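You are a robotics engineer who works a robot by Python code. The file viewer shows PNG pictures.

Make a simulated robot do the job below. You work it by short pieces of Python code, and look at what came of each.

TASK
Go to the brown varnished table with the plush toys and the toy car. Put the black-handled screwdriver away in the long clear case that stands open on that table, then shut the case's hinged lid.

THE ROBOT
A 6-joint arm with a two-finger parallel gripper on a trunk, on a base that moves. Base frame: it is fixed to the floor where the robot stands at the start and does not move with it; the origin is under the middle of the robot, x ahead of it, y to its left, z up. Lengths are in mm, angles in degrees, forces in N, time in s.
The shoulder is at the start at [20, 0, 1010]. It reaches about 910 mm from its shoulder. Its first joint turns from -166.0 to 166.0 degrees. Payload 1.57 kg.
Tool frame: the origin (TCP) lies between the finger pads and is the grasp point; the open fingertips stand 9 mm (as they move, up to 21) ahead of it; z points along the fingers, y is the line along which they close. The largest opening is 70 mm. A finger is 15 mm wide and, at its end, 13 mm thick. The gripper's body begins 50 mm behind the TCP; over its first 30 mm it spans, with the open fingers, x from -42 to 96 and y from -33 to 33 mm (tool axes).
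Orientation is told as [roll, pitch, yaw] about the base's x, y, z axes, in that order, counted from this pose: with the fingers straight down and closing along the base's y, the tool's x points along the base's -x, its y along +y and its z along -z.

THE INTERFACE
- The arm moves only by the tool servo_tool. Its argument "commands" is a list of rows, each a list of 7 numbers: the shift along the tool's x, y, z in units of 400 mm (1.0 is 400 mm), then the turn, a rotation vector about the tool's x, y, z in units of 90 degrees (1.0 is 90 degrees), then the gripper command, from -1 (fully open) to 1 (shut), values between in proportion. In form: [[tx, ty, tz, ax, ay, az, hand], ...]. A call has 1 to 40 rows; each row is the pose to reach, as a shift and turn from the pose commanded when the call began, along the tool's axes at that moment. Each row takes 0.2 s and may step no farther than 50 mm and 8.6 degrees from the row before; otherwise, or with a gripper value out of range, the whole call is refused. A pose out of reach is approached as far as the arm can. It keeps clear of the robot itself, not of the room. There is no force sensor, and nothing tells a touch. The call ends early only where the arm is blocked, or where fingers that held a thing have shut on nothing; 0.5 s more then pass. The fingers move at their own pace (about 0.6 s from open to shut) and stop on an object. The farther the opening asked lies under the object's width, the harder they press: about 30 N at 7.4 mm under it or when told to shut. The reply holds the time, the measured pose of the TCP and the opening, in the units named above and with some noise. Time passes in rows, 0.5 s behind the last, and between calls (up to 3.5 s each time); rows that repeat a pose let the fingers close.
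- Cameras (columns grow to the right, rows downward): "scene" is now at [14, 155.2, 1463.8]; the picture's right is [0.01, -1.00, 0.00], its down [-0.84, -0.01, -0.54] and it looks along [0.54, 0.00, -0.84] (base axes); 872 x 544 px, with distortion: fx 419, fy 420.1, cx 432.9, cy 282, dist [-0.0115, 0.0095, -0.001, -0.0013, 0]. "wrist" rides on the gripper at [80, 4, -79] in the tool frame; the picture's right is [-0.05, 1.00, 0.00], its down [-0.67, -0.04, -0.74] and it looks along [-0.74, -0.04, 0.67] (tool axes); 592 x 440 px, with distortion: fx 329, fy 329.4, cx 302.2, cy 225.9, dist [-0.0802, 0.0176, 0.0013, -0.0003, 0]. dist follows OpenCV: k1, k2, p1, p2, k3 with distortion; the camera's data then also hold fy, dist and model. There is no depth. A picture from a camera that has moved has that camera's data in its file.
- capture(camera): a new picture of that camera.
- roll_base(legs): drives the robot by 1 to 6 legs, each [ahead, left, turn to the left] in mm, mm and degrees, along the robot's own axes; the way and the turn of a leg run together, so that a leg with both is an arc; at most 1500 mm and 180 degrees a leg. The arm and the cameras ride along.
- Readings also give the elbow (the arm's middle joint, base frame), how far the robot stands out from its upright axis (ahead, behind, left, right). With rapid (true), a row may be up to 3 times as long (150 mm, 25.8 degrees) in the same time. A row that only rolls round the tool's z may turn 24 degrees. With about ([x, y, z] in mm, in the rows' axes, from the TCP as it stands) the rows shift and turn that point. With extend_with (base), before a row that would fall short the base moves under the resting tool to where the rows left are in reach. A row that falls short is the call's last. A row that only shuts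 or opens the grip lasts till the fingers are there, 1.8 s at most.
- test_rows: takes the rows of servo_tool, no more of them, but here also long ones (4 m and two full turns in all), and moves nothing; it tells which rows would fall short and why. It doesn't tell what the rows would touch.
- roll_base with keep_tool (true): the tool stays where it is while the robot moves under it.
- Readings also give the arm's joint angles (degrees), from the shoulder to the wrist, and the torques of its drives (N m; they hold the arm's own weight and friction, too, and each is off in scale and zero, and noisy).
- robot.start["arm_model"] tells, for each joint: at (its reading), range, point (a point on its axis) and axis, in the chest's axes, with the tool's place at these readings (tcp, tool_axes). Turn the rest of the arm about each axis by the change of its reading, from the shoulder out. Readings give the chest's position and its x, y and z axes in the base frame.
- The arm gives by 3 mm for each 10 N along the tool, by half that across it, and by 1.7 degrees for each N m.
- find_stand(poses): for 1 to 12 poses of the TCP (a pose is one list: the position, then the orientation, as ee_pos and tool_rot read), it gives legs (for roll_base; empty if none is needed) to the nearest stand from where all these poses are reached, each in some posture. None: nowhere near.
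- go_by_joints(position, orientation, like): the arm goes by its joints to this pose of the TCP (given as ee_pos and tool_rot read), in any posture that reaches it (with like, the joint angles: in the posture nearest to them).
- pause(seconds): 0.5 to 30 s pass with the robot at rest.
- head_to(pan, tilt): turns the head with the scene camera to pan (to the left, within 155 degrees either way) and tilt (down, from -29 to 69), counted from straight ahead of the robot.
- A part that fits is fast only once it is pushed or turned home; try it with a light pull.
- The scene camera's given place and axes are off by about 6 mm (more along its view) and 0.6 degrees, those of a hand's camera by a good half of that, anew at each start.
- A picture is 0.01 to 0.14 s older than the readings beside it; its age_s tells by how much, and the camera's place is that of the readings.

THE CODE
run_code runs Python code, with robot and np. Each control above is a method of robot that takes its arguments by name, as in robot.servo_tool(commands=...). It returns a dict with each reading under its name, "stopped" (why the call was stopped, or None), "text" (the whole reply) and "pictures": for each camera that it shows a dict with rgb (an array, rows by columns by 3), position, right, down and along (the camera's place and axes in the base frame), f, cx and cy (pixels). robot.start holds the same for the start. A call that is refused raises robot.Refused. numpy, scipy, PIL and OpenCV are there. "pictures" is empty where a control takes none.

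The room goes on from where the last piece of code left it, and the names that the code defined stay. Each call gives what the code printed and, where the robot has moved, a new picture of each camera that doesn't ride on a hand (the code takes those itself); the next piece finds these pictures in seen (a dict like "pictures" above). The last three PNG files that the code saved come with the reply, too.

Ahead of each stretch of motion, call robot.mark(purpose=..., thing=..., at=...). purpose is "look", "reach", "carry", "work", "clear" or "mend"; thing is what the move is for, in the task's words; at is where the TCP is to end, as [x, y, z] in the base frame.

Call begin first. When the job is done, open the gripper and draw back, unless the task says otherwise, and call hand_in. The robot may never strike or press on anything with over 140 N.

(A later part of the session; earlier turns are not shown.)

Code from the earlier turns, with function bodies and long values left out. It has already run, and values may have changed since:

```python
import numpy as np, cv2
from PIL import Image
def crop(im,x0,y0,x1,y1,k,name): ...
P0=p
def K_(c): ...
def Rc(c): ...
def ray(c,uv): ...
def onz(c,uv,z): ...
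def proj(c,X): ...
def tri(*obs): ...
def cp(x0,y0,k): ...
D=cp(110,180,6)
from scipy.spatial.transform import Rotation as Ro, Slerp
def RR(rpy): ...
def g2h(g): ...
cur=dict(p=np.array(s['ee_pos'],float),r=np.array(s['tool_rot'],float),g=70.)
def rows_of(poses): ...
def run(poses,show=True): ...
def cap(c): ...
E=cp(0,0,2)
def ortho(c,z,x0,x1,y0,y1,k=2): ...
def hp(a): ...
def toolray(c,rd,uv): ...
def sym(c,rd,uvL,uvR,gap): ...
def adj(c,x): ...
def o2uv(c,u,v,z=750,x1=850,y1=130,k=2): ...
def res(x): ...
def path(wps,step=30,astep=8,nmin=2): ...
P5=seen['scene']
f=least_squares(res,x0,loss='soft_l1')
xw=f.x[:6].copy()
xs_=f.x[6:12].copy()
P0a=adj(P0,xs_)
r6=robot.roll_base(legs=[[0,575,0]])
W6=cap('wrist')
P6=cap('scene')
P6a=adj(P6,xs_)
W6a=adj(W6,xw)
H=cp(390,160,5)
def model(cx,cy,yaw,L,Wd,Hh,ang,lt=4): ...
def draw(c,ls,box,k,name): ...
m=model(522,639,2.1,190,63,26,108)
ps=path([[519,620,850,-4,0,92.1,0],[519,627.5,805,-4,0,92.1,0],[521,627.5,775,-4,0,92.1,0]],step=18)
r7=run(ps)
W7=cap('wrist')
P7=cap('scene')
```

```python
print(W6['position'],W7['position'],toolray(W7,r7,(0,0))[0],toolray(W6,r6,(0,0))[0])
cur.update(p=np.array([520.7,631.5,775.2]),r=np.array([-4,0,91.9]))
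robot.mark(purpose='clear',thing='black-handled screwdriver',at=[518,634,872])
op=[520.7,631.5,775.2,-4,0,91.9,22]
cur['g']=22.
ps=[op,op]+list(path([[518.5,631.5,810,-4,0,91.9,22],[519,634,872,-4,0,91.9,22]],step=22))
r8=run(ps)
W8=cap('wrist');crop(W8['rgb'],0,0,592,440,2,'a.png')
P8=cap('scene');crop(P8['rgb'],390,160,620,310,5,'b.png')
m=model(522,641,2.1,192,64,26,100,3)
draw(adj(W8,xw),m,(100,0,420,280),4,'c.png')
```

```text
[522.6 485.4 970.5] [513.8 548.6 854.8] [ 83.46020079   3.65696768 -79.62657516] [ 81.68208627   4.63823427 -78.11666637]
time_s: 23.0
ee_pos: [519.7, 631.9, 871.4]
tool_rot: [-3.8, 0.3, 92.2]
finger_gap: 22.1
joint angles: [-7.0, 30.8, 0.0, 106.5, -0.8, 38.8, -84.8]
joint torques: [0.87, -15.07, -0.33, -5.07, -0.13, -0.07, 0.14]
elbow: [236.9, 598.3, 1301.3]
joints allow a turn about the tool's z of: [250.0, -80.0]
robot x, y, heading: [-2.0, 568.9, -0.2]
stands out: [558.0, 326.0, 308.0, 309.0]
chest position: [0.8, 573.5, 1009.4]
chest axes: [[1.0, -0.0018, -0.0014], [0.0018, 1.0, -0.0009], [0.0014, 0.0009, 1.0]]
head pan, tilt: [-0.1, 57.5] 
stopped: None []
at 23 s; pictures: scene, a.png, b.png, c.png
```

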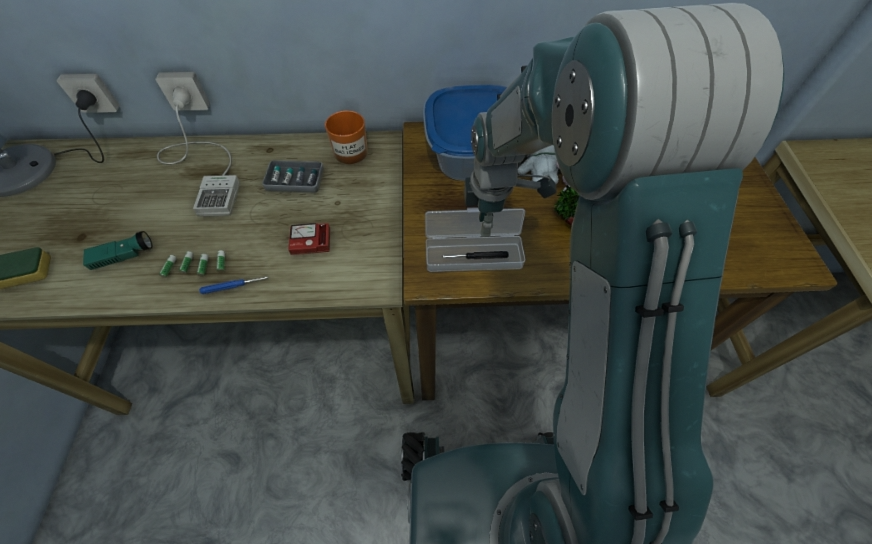

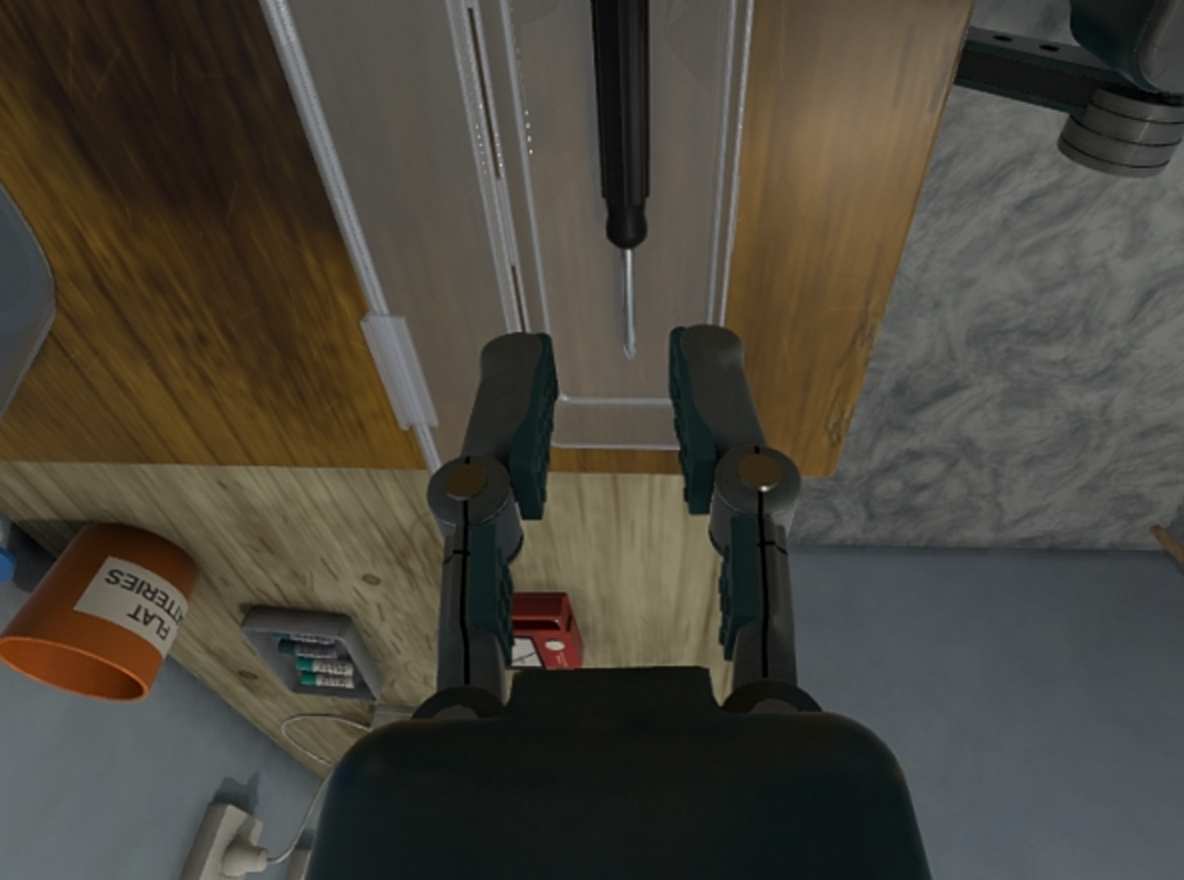

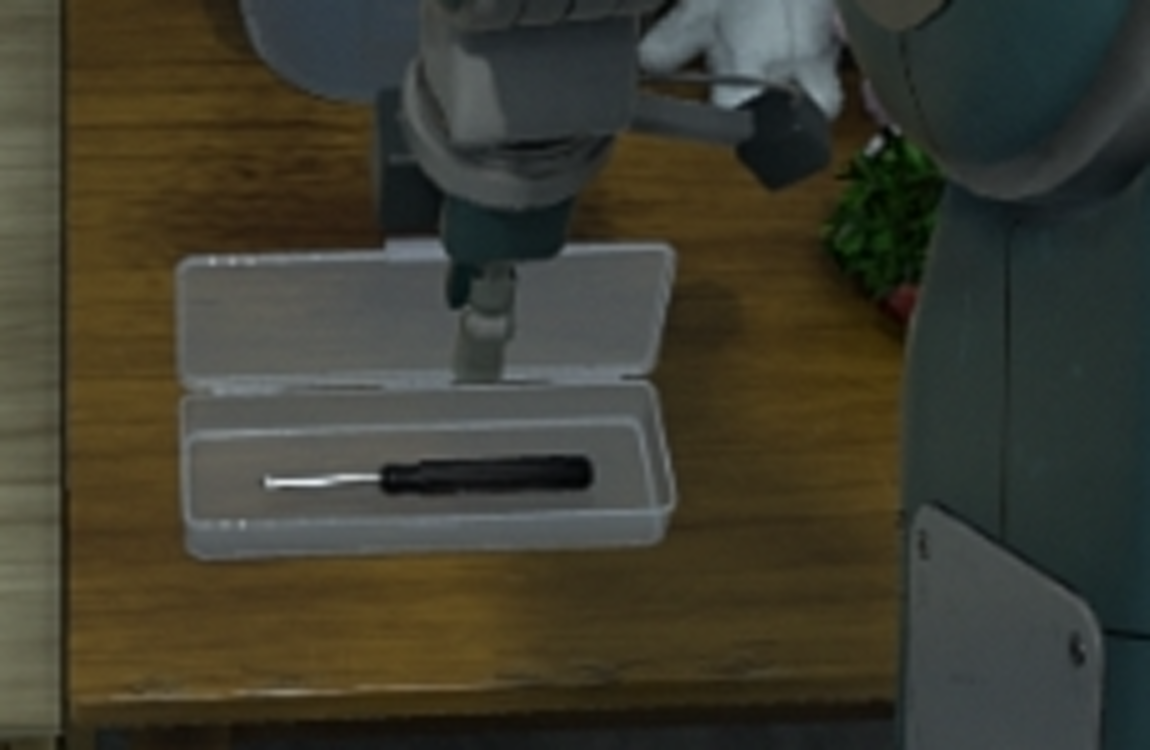

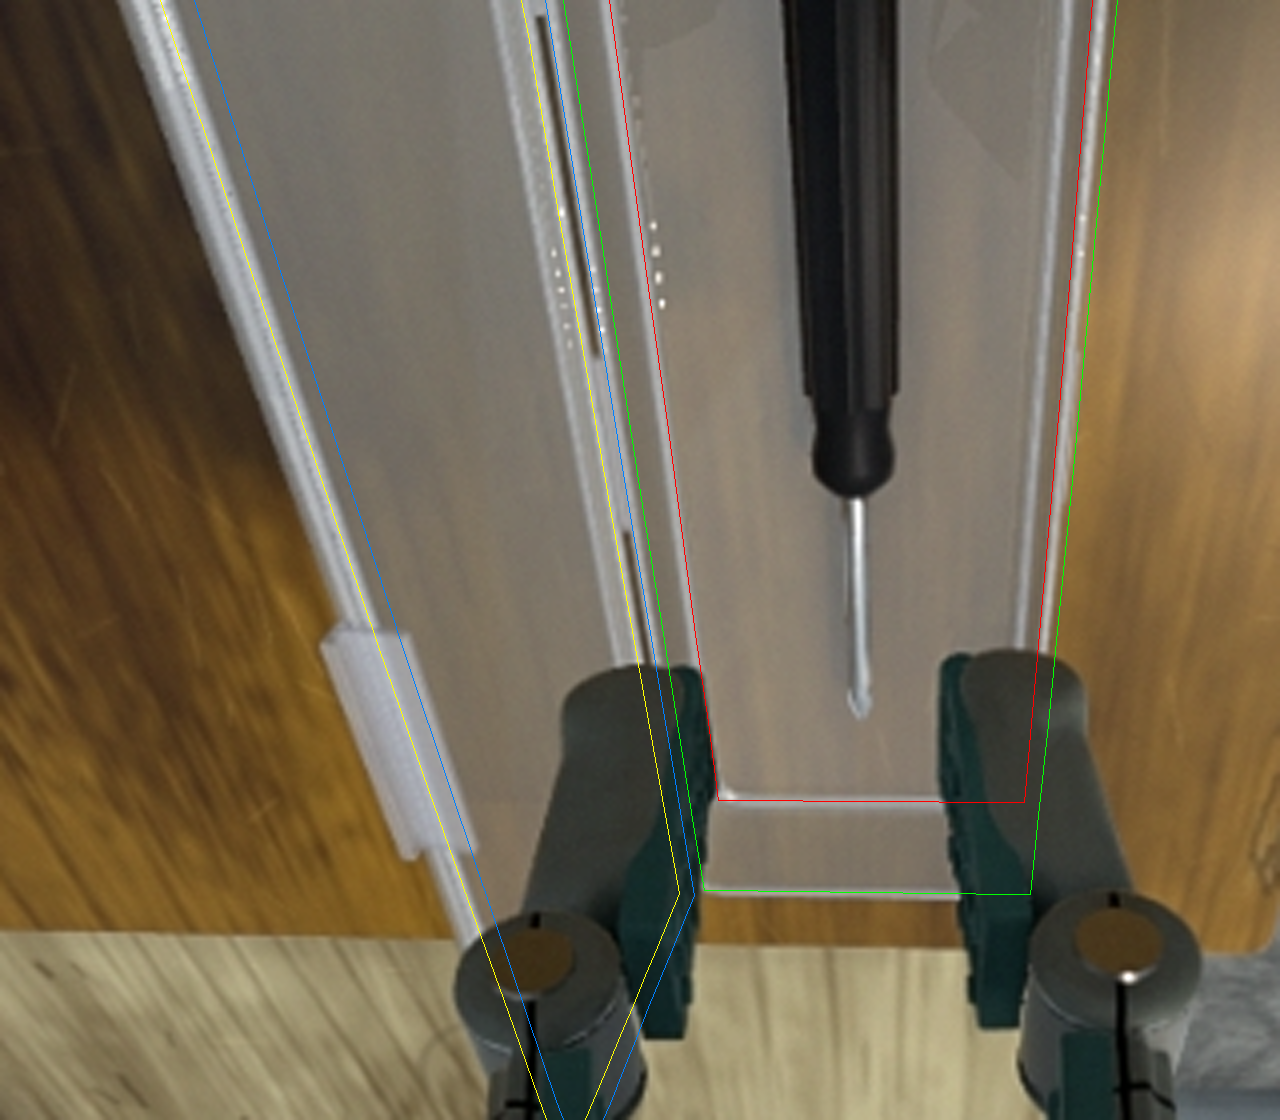

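```python
print('tab',tri((adj(W8,xw),E(362,320)),(P6a,H(469,237))))
cur.update(p=np.array([519.3,633,871.7]))
HX,HZ=558,777
def lidpose(a,r,dz=0):
    t=np.radians(a);Cx=HX-r*np.cos(t)+3*np.sin(t);Cz=HZ+r*np.sin(t)+3*np.cos(t)
    x=Cx+11.6
    return [x,641.5+(x-524)*np.tan(np.radians(2)),Cz+21.9+dz,-4,0,91.9,0]
robot.mark(purpose='reach',thing="case's hinged lid",at=[595,644,847])
r9=run(path([[555,639,881,-4,0,91.9,8],[592,643,874,-4,0,91.9,0],[595,644,847,-4,0,91.9,0]],step=20),show=False)
print(r9['ee_pos'],r9['finger_gap'],r9['stopped'],r9['joint torques'])
W9=cap('wrist');crop(W9['rgb'],0,0,592,440,2,'c.png')
if r9['stopped'] is None:
    robot.mark(purpose='work',thing="case's hinged lid",at=[510,641,801])
    ps=[[588,643.8,846.5,-4,0,91.9,0]]+[lidpose(a,48+(100-a)*0.06) for a in range(100,45,-10)]
    r10=run(ps)
    W10=cap('wrist');crop(W10['rgb'],0,0,592,440,2,'a.png')
    P10=cap('scene');crop(P10['rgb'],390,160,620,310,5,'b.png')
```

```text
tab (array([572.8, 627.1, 846.7]), [0.1, 0.1])
[596.1, 641.8, 846.0] 0.0 None [1.0, -18.0, -0.41, -5.09, -0.19, -0.15, 0.15]
time_s: 26.6
ee_pos: [539.3, 640.1, 840.8]
tool_rot: [-3.9, 0.1, 92.0]
finger_gap: 0.0
joint angles: [-7.6, 36.4, 0.0, 102.7, -0.7, 36.9, -83.9]
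joint torques: [1.46, -15.42, -0.51, -4.68, -0.18, -0.16, 0.1]
elbow: [264.1, 606.6, 1278.7]
joints allow a turn about the tool's z of: [250.0, -90.0]
robot x, y, heading: [-2.0, 568.9, -0.2]
stands out: [578.0, 326.0, 308.0, 309.0]
chest position: [0.9, 573.5, 1009.4]
chest axes: [[1.0, -0.0018, -0.0015], [0.0018, 1.0, -0.001], [0.0015, 0.001, 1.0]]
head pan, tilt: [-0.1, 57.5] 
stopped: None []
at 27 s; pictures: scene, c.png, a.png, b.png
```

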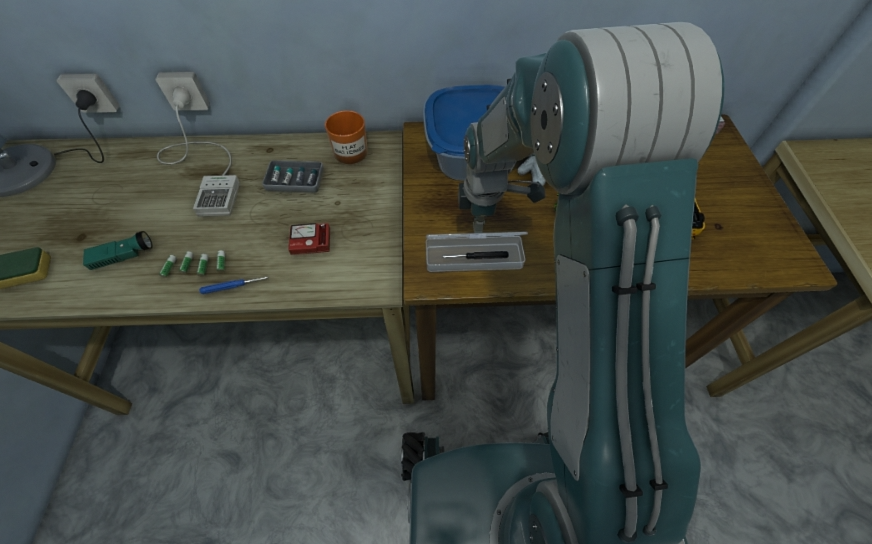

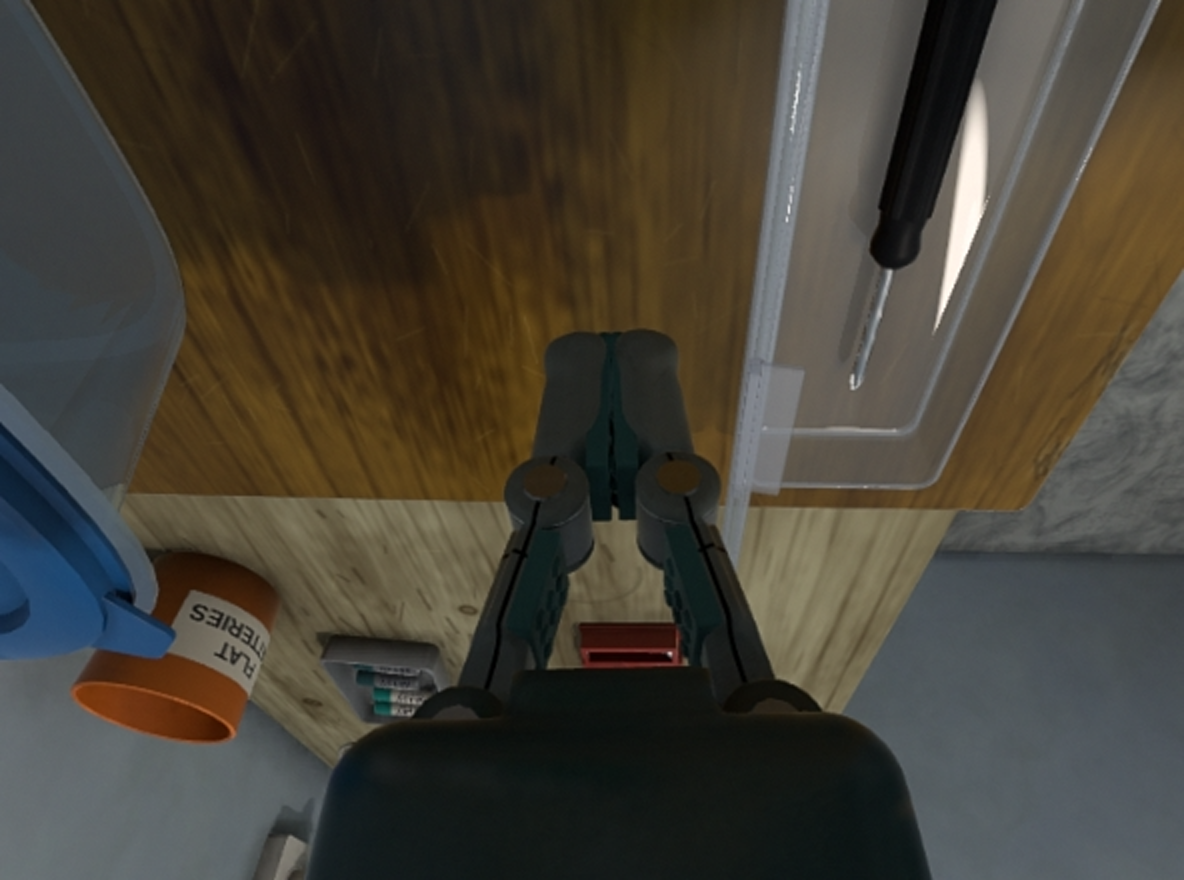

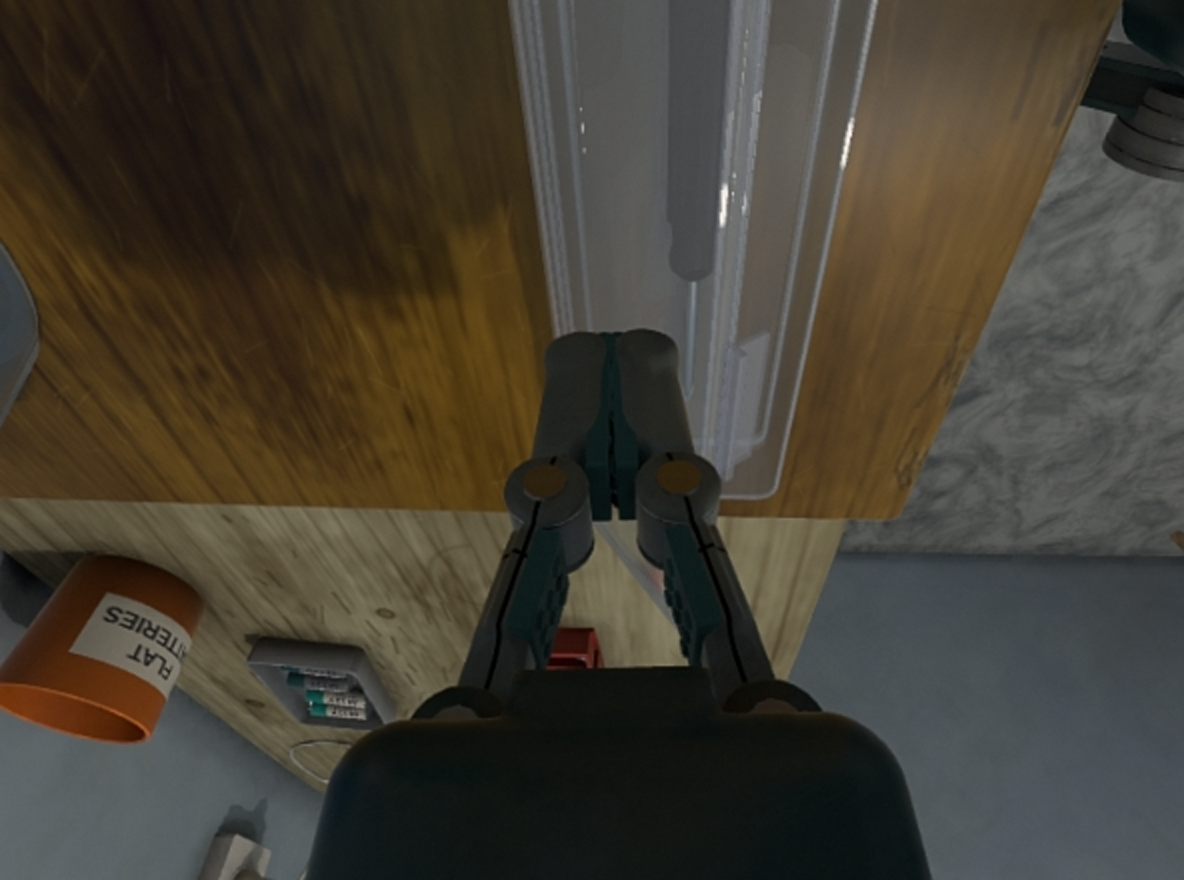

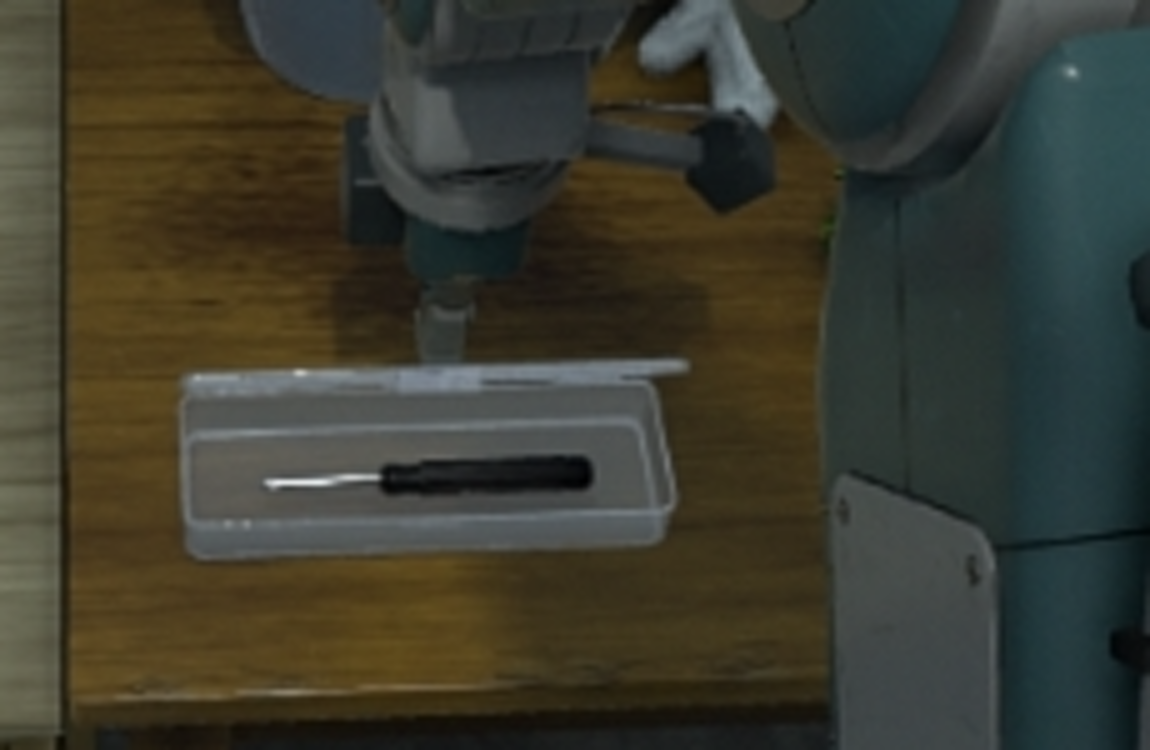

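```python
robot.mark(purpose='work',thing="case's hinged lid",at=[510,641,801])
ps=[lidpose(a,r_) for a,r_ in [(42,52),(33,54),(24,56),(16,58),(9,59.5),(4,60),(1,60)]]+[lidpose(0,60,-0.7)]
r11=run(ps);print(cur)
W11=cap('wrist');crop(W11['rgb'],0,0,592,440,2,'a.png')
P11=cap('scene');crop(P11['rgb'],410,200,550,290,8,'b.png')
draw(adj(W11,xw),model(524.5,641,2.1,192,64,26,0,3),(100,0,420,340),3,'c.png')
```

```text
time_s: 28.5
ee_pos: [510.1, 639.7, 801.9]
tool_rot: [-3.9, 0.1, 92.0]
finger_gap: 0.0
joint angles: [-8.0, 37.8, 0.0, 109.0, -0.9, 29.3, -83.3]
joint torques: [1.36, -14.18, -0.78, -4.54, -0.1, -0.24, 0.05]
elbow: [265.4, 607.9, 1272.4]
joints allow a turn about the tool's z of: [250.0, -90.0]
robot x, y, heading: [-1.9, 568.9, -0.2]
stands out: [549.0, 326.0, 308.0, 309.0]
chest position: [0.9, 573.5, 1009.4]
chest axes: [[1.0, -0.0018, -0.0014], [0.0018, 1.0, -0.001], [0.0014, 0.001, 1.0]]
head pan, tilt: [-0.1, 57.5] 
stopped: None []
{'p': array([509.6       , 640.99714092, 801.2       ]), 'r': array([-4. ,  0. , 91.9]), 'g': 0.0}
at 29 s; pictures: scene, a.png, b.png, c.png
```

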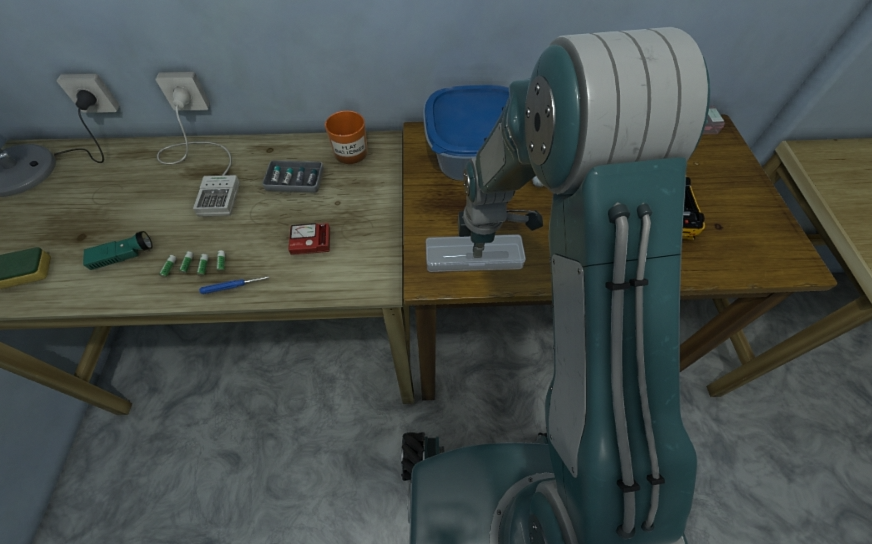

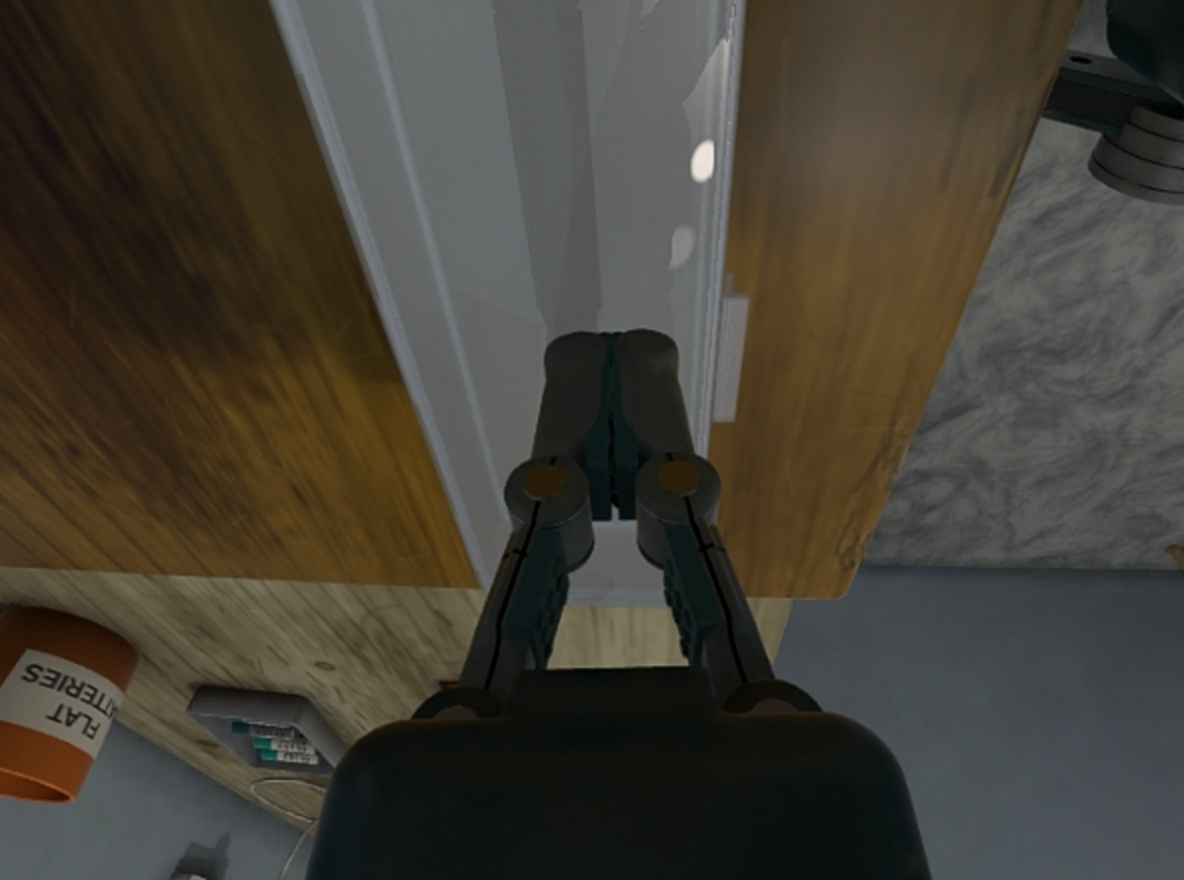

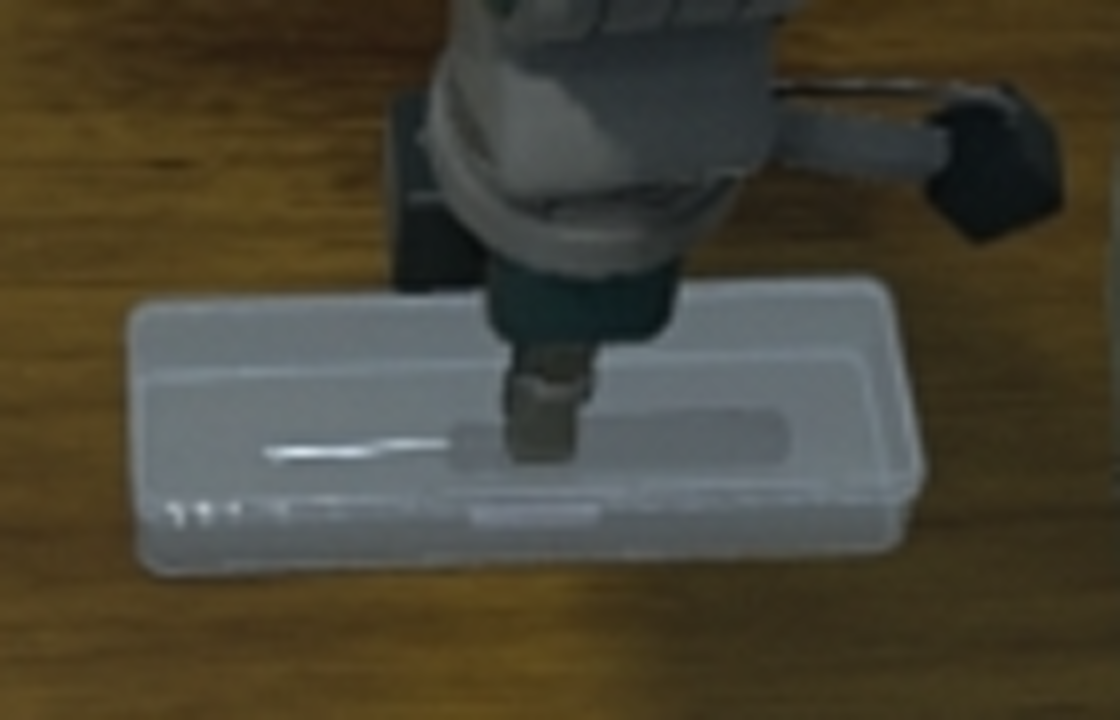

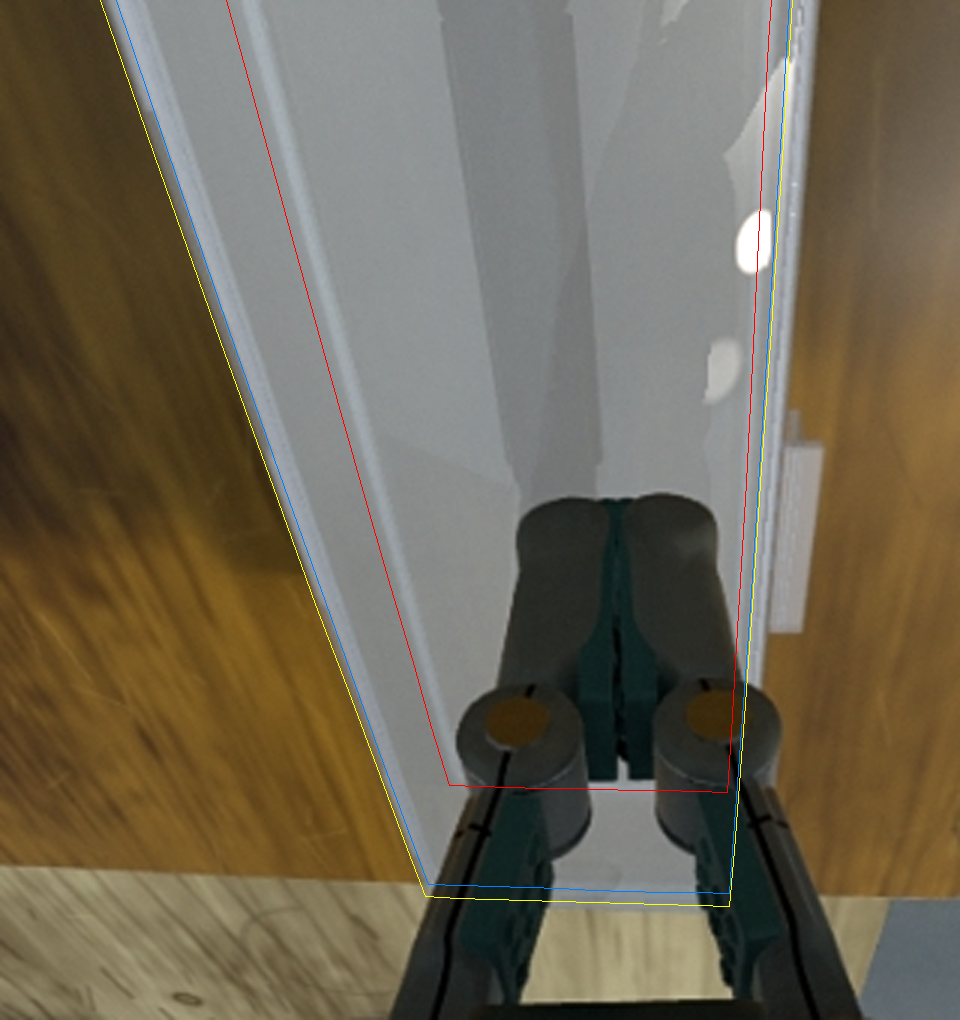

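```python
robot.mark(purpose='work',thing="case's hinged lid",at=[510,641,797])
r12=run([lidpose(0,60,d) for d in (-2.2,-3.7,-5.2)])
W12=cap('wrist');P12=cap('scene');print(W11['position'],W12['position'])
crop(np.hstack([W11['rgb'][60:320,230:420],W12['rgb'][60:320,230:420]]),0,0,380,260,4,'a.png')
crop(np.vstack([P11['rgb'][225:280,415:535],P12['rgb'][225:280,415:535]]),0,0,120,110,9,'b.png')
```

```text
time_s: 29.4
ee_pos: [510.6, 638.6, 800.9]
tool_rot: [-3.9, 0.0, 91.9]
finger_gap: 0.0
joint angles: [-7.9, 38.0, 0.0, 108.7, -0.8, 29.5, -83.4]
joint torques: [1.6, -11.22, -0.45, -3.79, -0.16, -1.18, 0.11]
elbow: [270.6, 608.1, 1271.8]
joints allow a turn about the tool's z of: [250.0, -90.0]
robot x, y, heading: [-2.0, 568.9, -0.2]
stands out: [550.0, 326.0, 308.0, 309.0]
chest position: [0.1, 573.4, 1008.4]
chest axes: [[1.0, -0.0017, -0.0008], [0.0017, 1.0, -0.001], [0.0008, 0.001, 1.0]]
head pan, tilt: [-0.1, 57.5] 
stopped: None []
[503.2 555.8 881. ] [503.7 557.6 880. ]
at 29 s; pictures: scene, a.png, b.png
```

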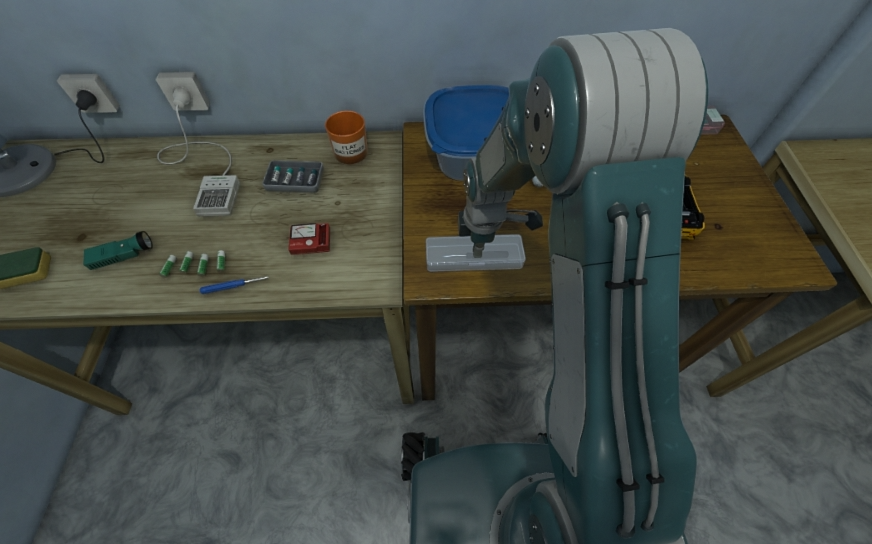

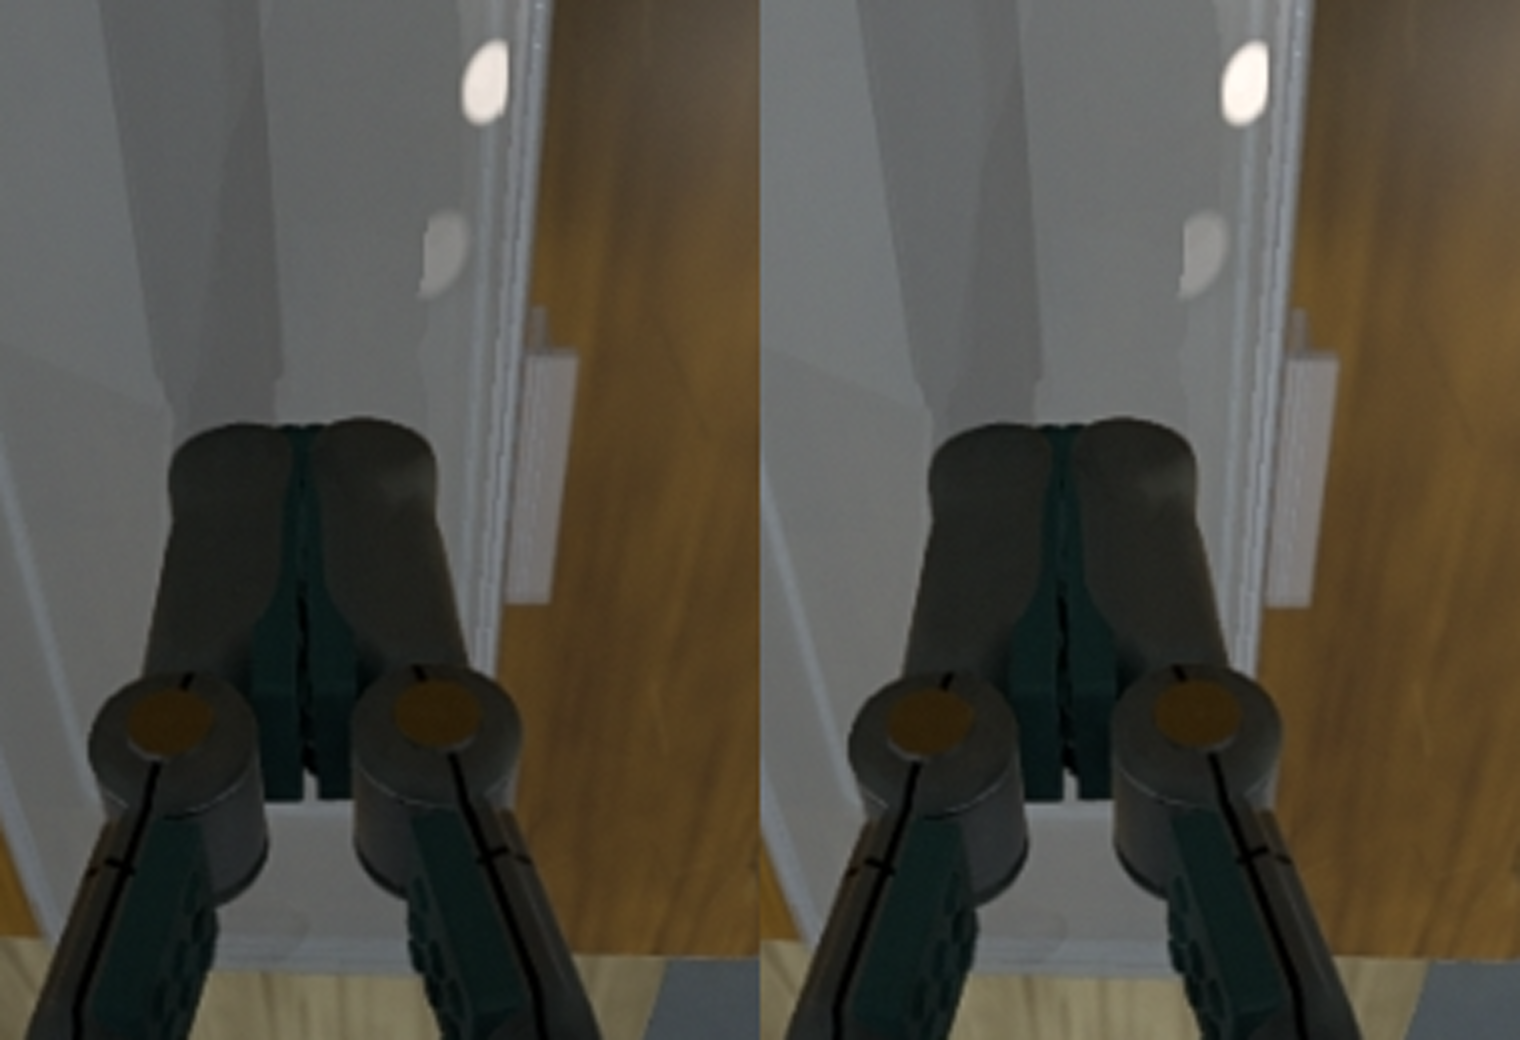

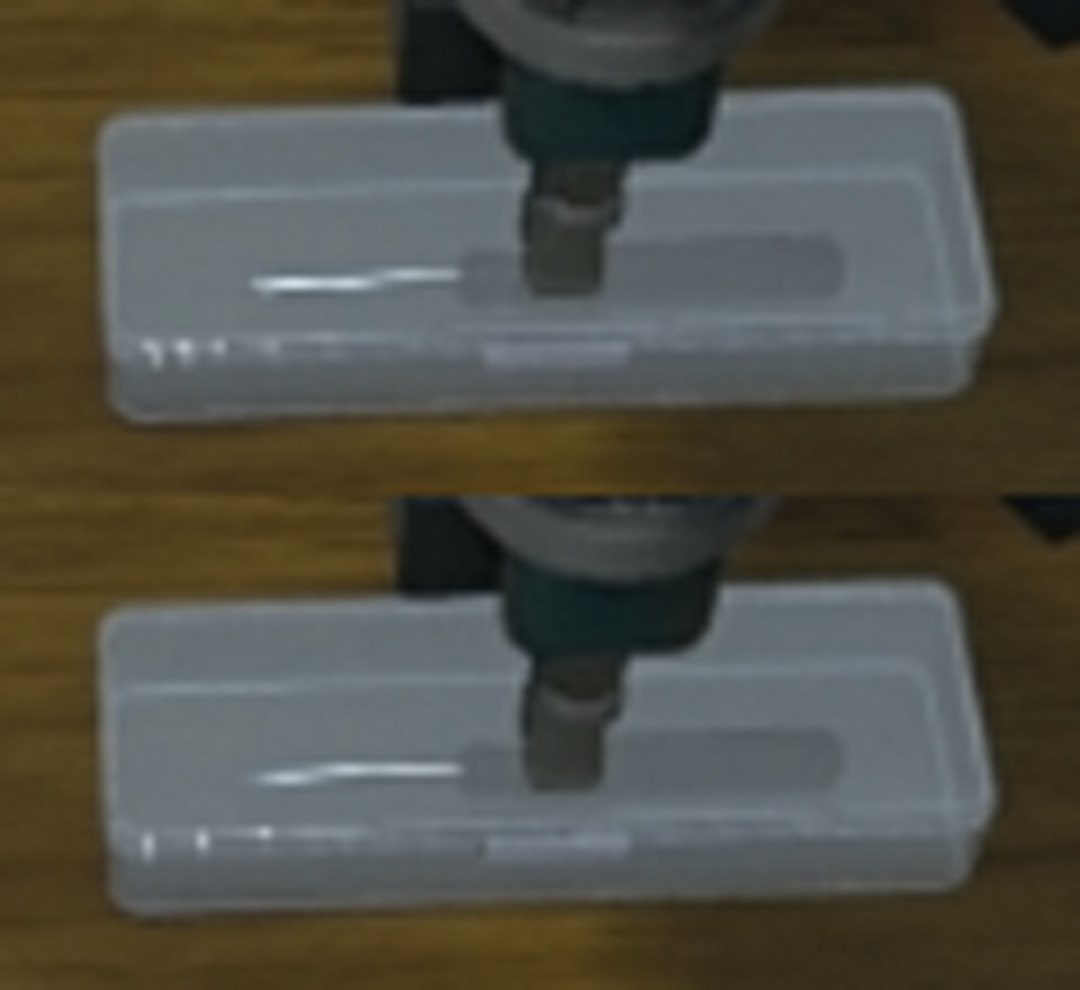

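```python
def enh(im,x0,y0,x1,y1,k,lo=50,hi=140):
    c=cv2.resize(im[y0:y1,x0:x1].astype(np.float32),None,fx=k,fy=k,interpolation=cv2.INTER_CUBIC)
    return np.clip((c-lo)/(hi-lo)*255,0,255).astype(np.uint8)
Wm=np.mean([cap('wrist')['rgb'] for i in range(8)],0)
Image.fromarray(enh(Wm,220,250,350,315,11,65,125)).save('a.png')
Image.fromarray(np.hstack([enh(W9['rgb'],360,160,420,260,10,30,150),enh(Wm,335,120,395,220,10,30,150)])).save('b.png')
Image.fromarray(enh(W10['rgb'],330,150,420,260,10,30,150)).save('c.png')
```

```text
at 29 s; pictures: a.png, b.png, c.png
```

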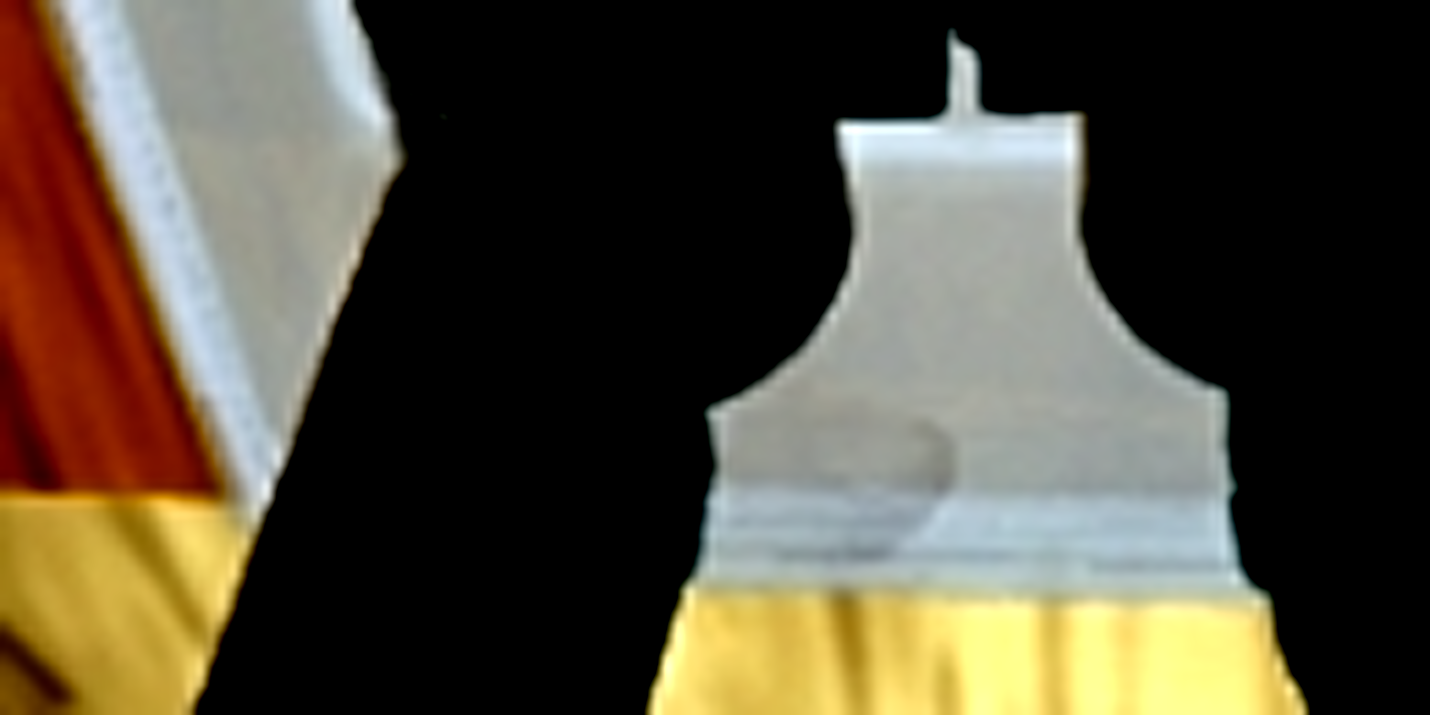

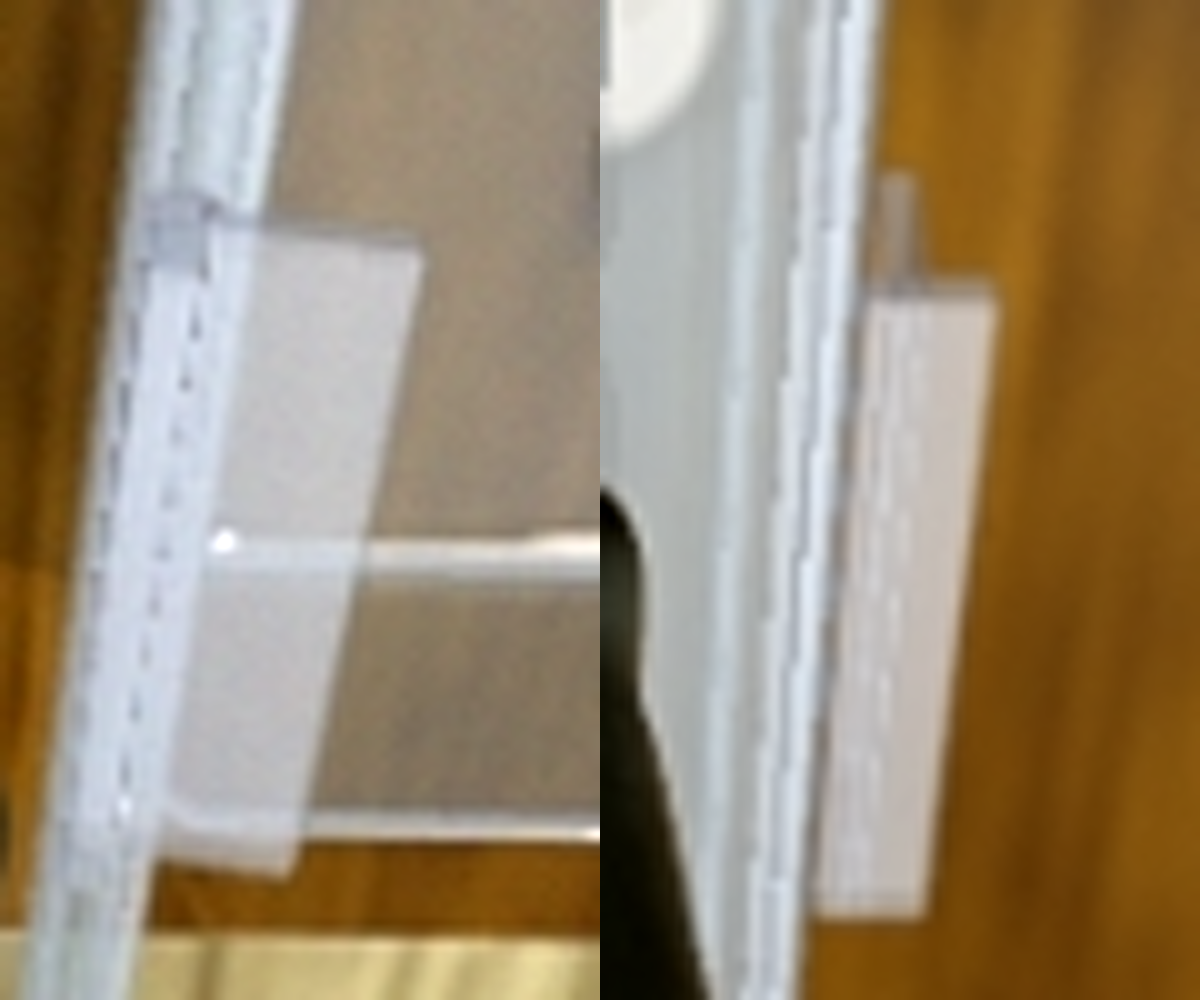

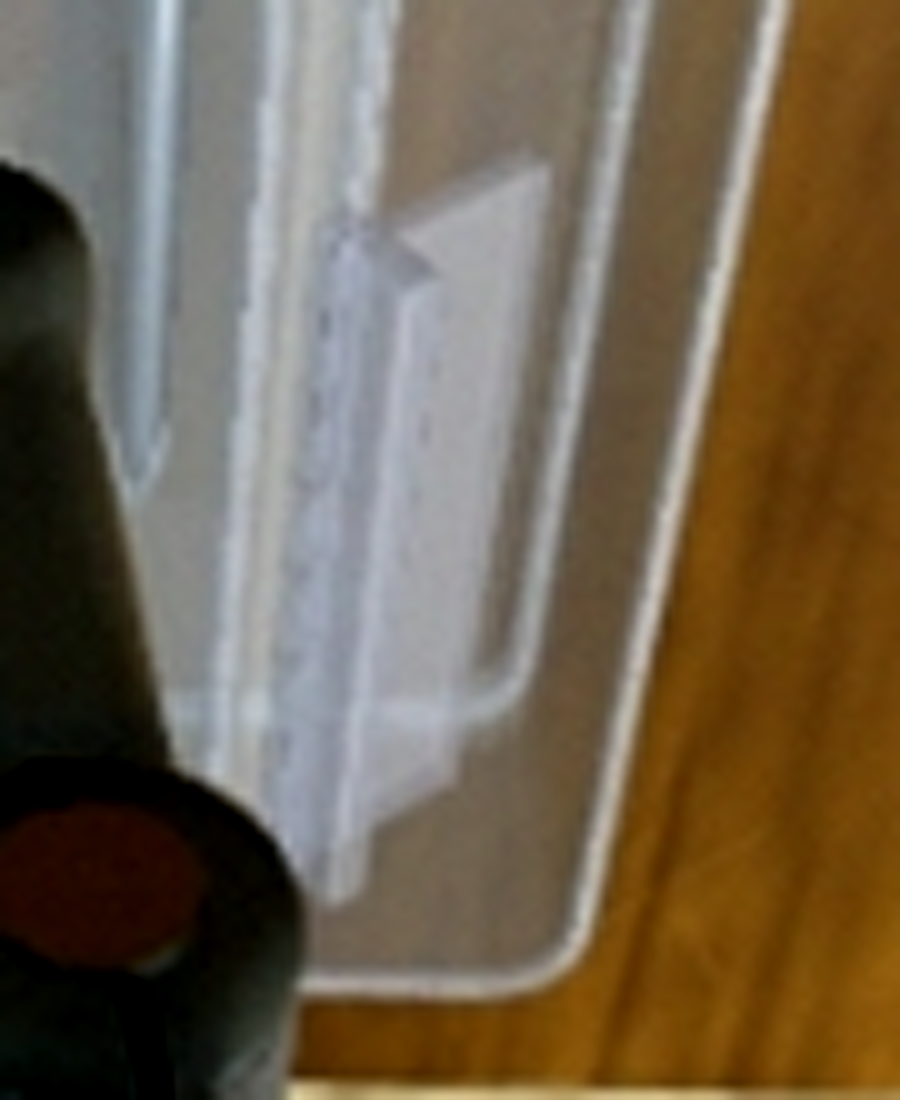

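```python
robot.mark(purpose='clear',thing='long clear case',at=[440,580,910])
r13=run(path([[508,641,820,-4,0,91.9,0],[440,580,910,0,0,91.9,70]],step=26))
W13=cap('wrist');P13=cap('scene')
crop(W13['rgb'],0,0,592,440,2,'a.png')
crop(P13['rgb'],410,200,550,290,8,'b.png')
Image.fromarray(enh(W13['rgb'],90,0,300,270,4,20,160)).save('c.png')
```

```text
time_s: 31.4
ee_pos: [441.4, 579.6, 910.6]
tool_rot: [0.0, -0.1, 92.0]
finger_gap: 69.8
joint angles: [-0.8, 18.4, 0.0, 119.2, 0.1, 42.3, -91.4]
joint torques: [0.24, -12.0, -0.8, -4.86, -0.21, 0.15, 0.15]
elbow: [172.8, 573.8, 1340.0]
joints allow a turn about the tool's z of: [260.0, -80.0]
robot x, y, heading: [-2.0, 568.9, -0.2]
stands out: [494.0, 326.0, 308.0, 309.0]
chest position: [0.4, 573.1, 1008.4]
chest axes: [[1.0, -0.0017, -0.0011], [0.0017, 1.0, -0.0007], [0.0011, 0.0007, 1.0]]
head pan, tilt: [-0.1, 57.5] 
stopped: None []
at 31 s; pictures: scene, a.png, b.png, c.png
```

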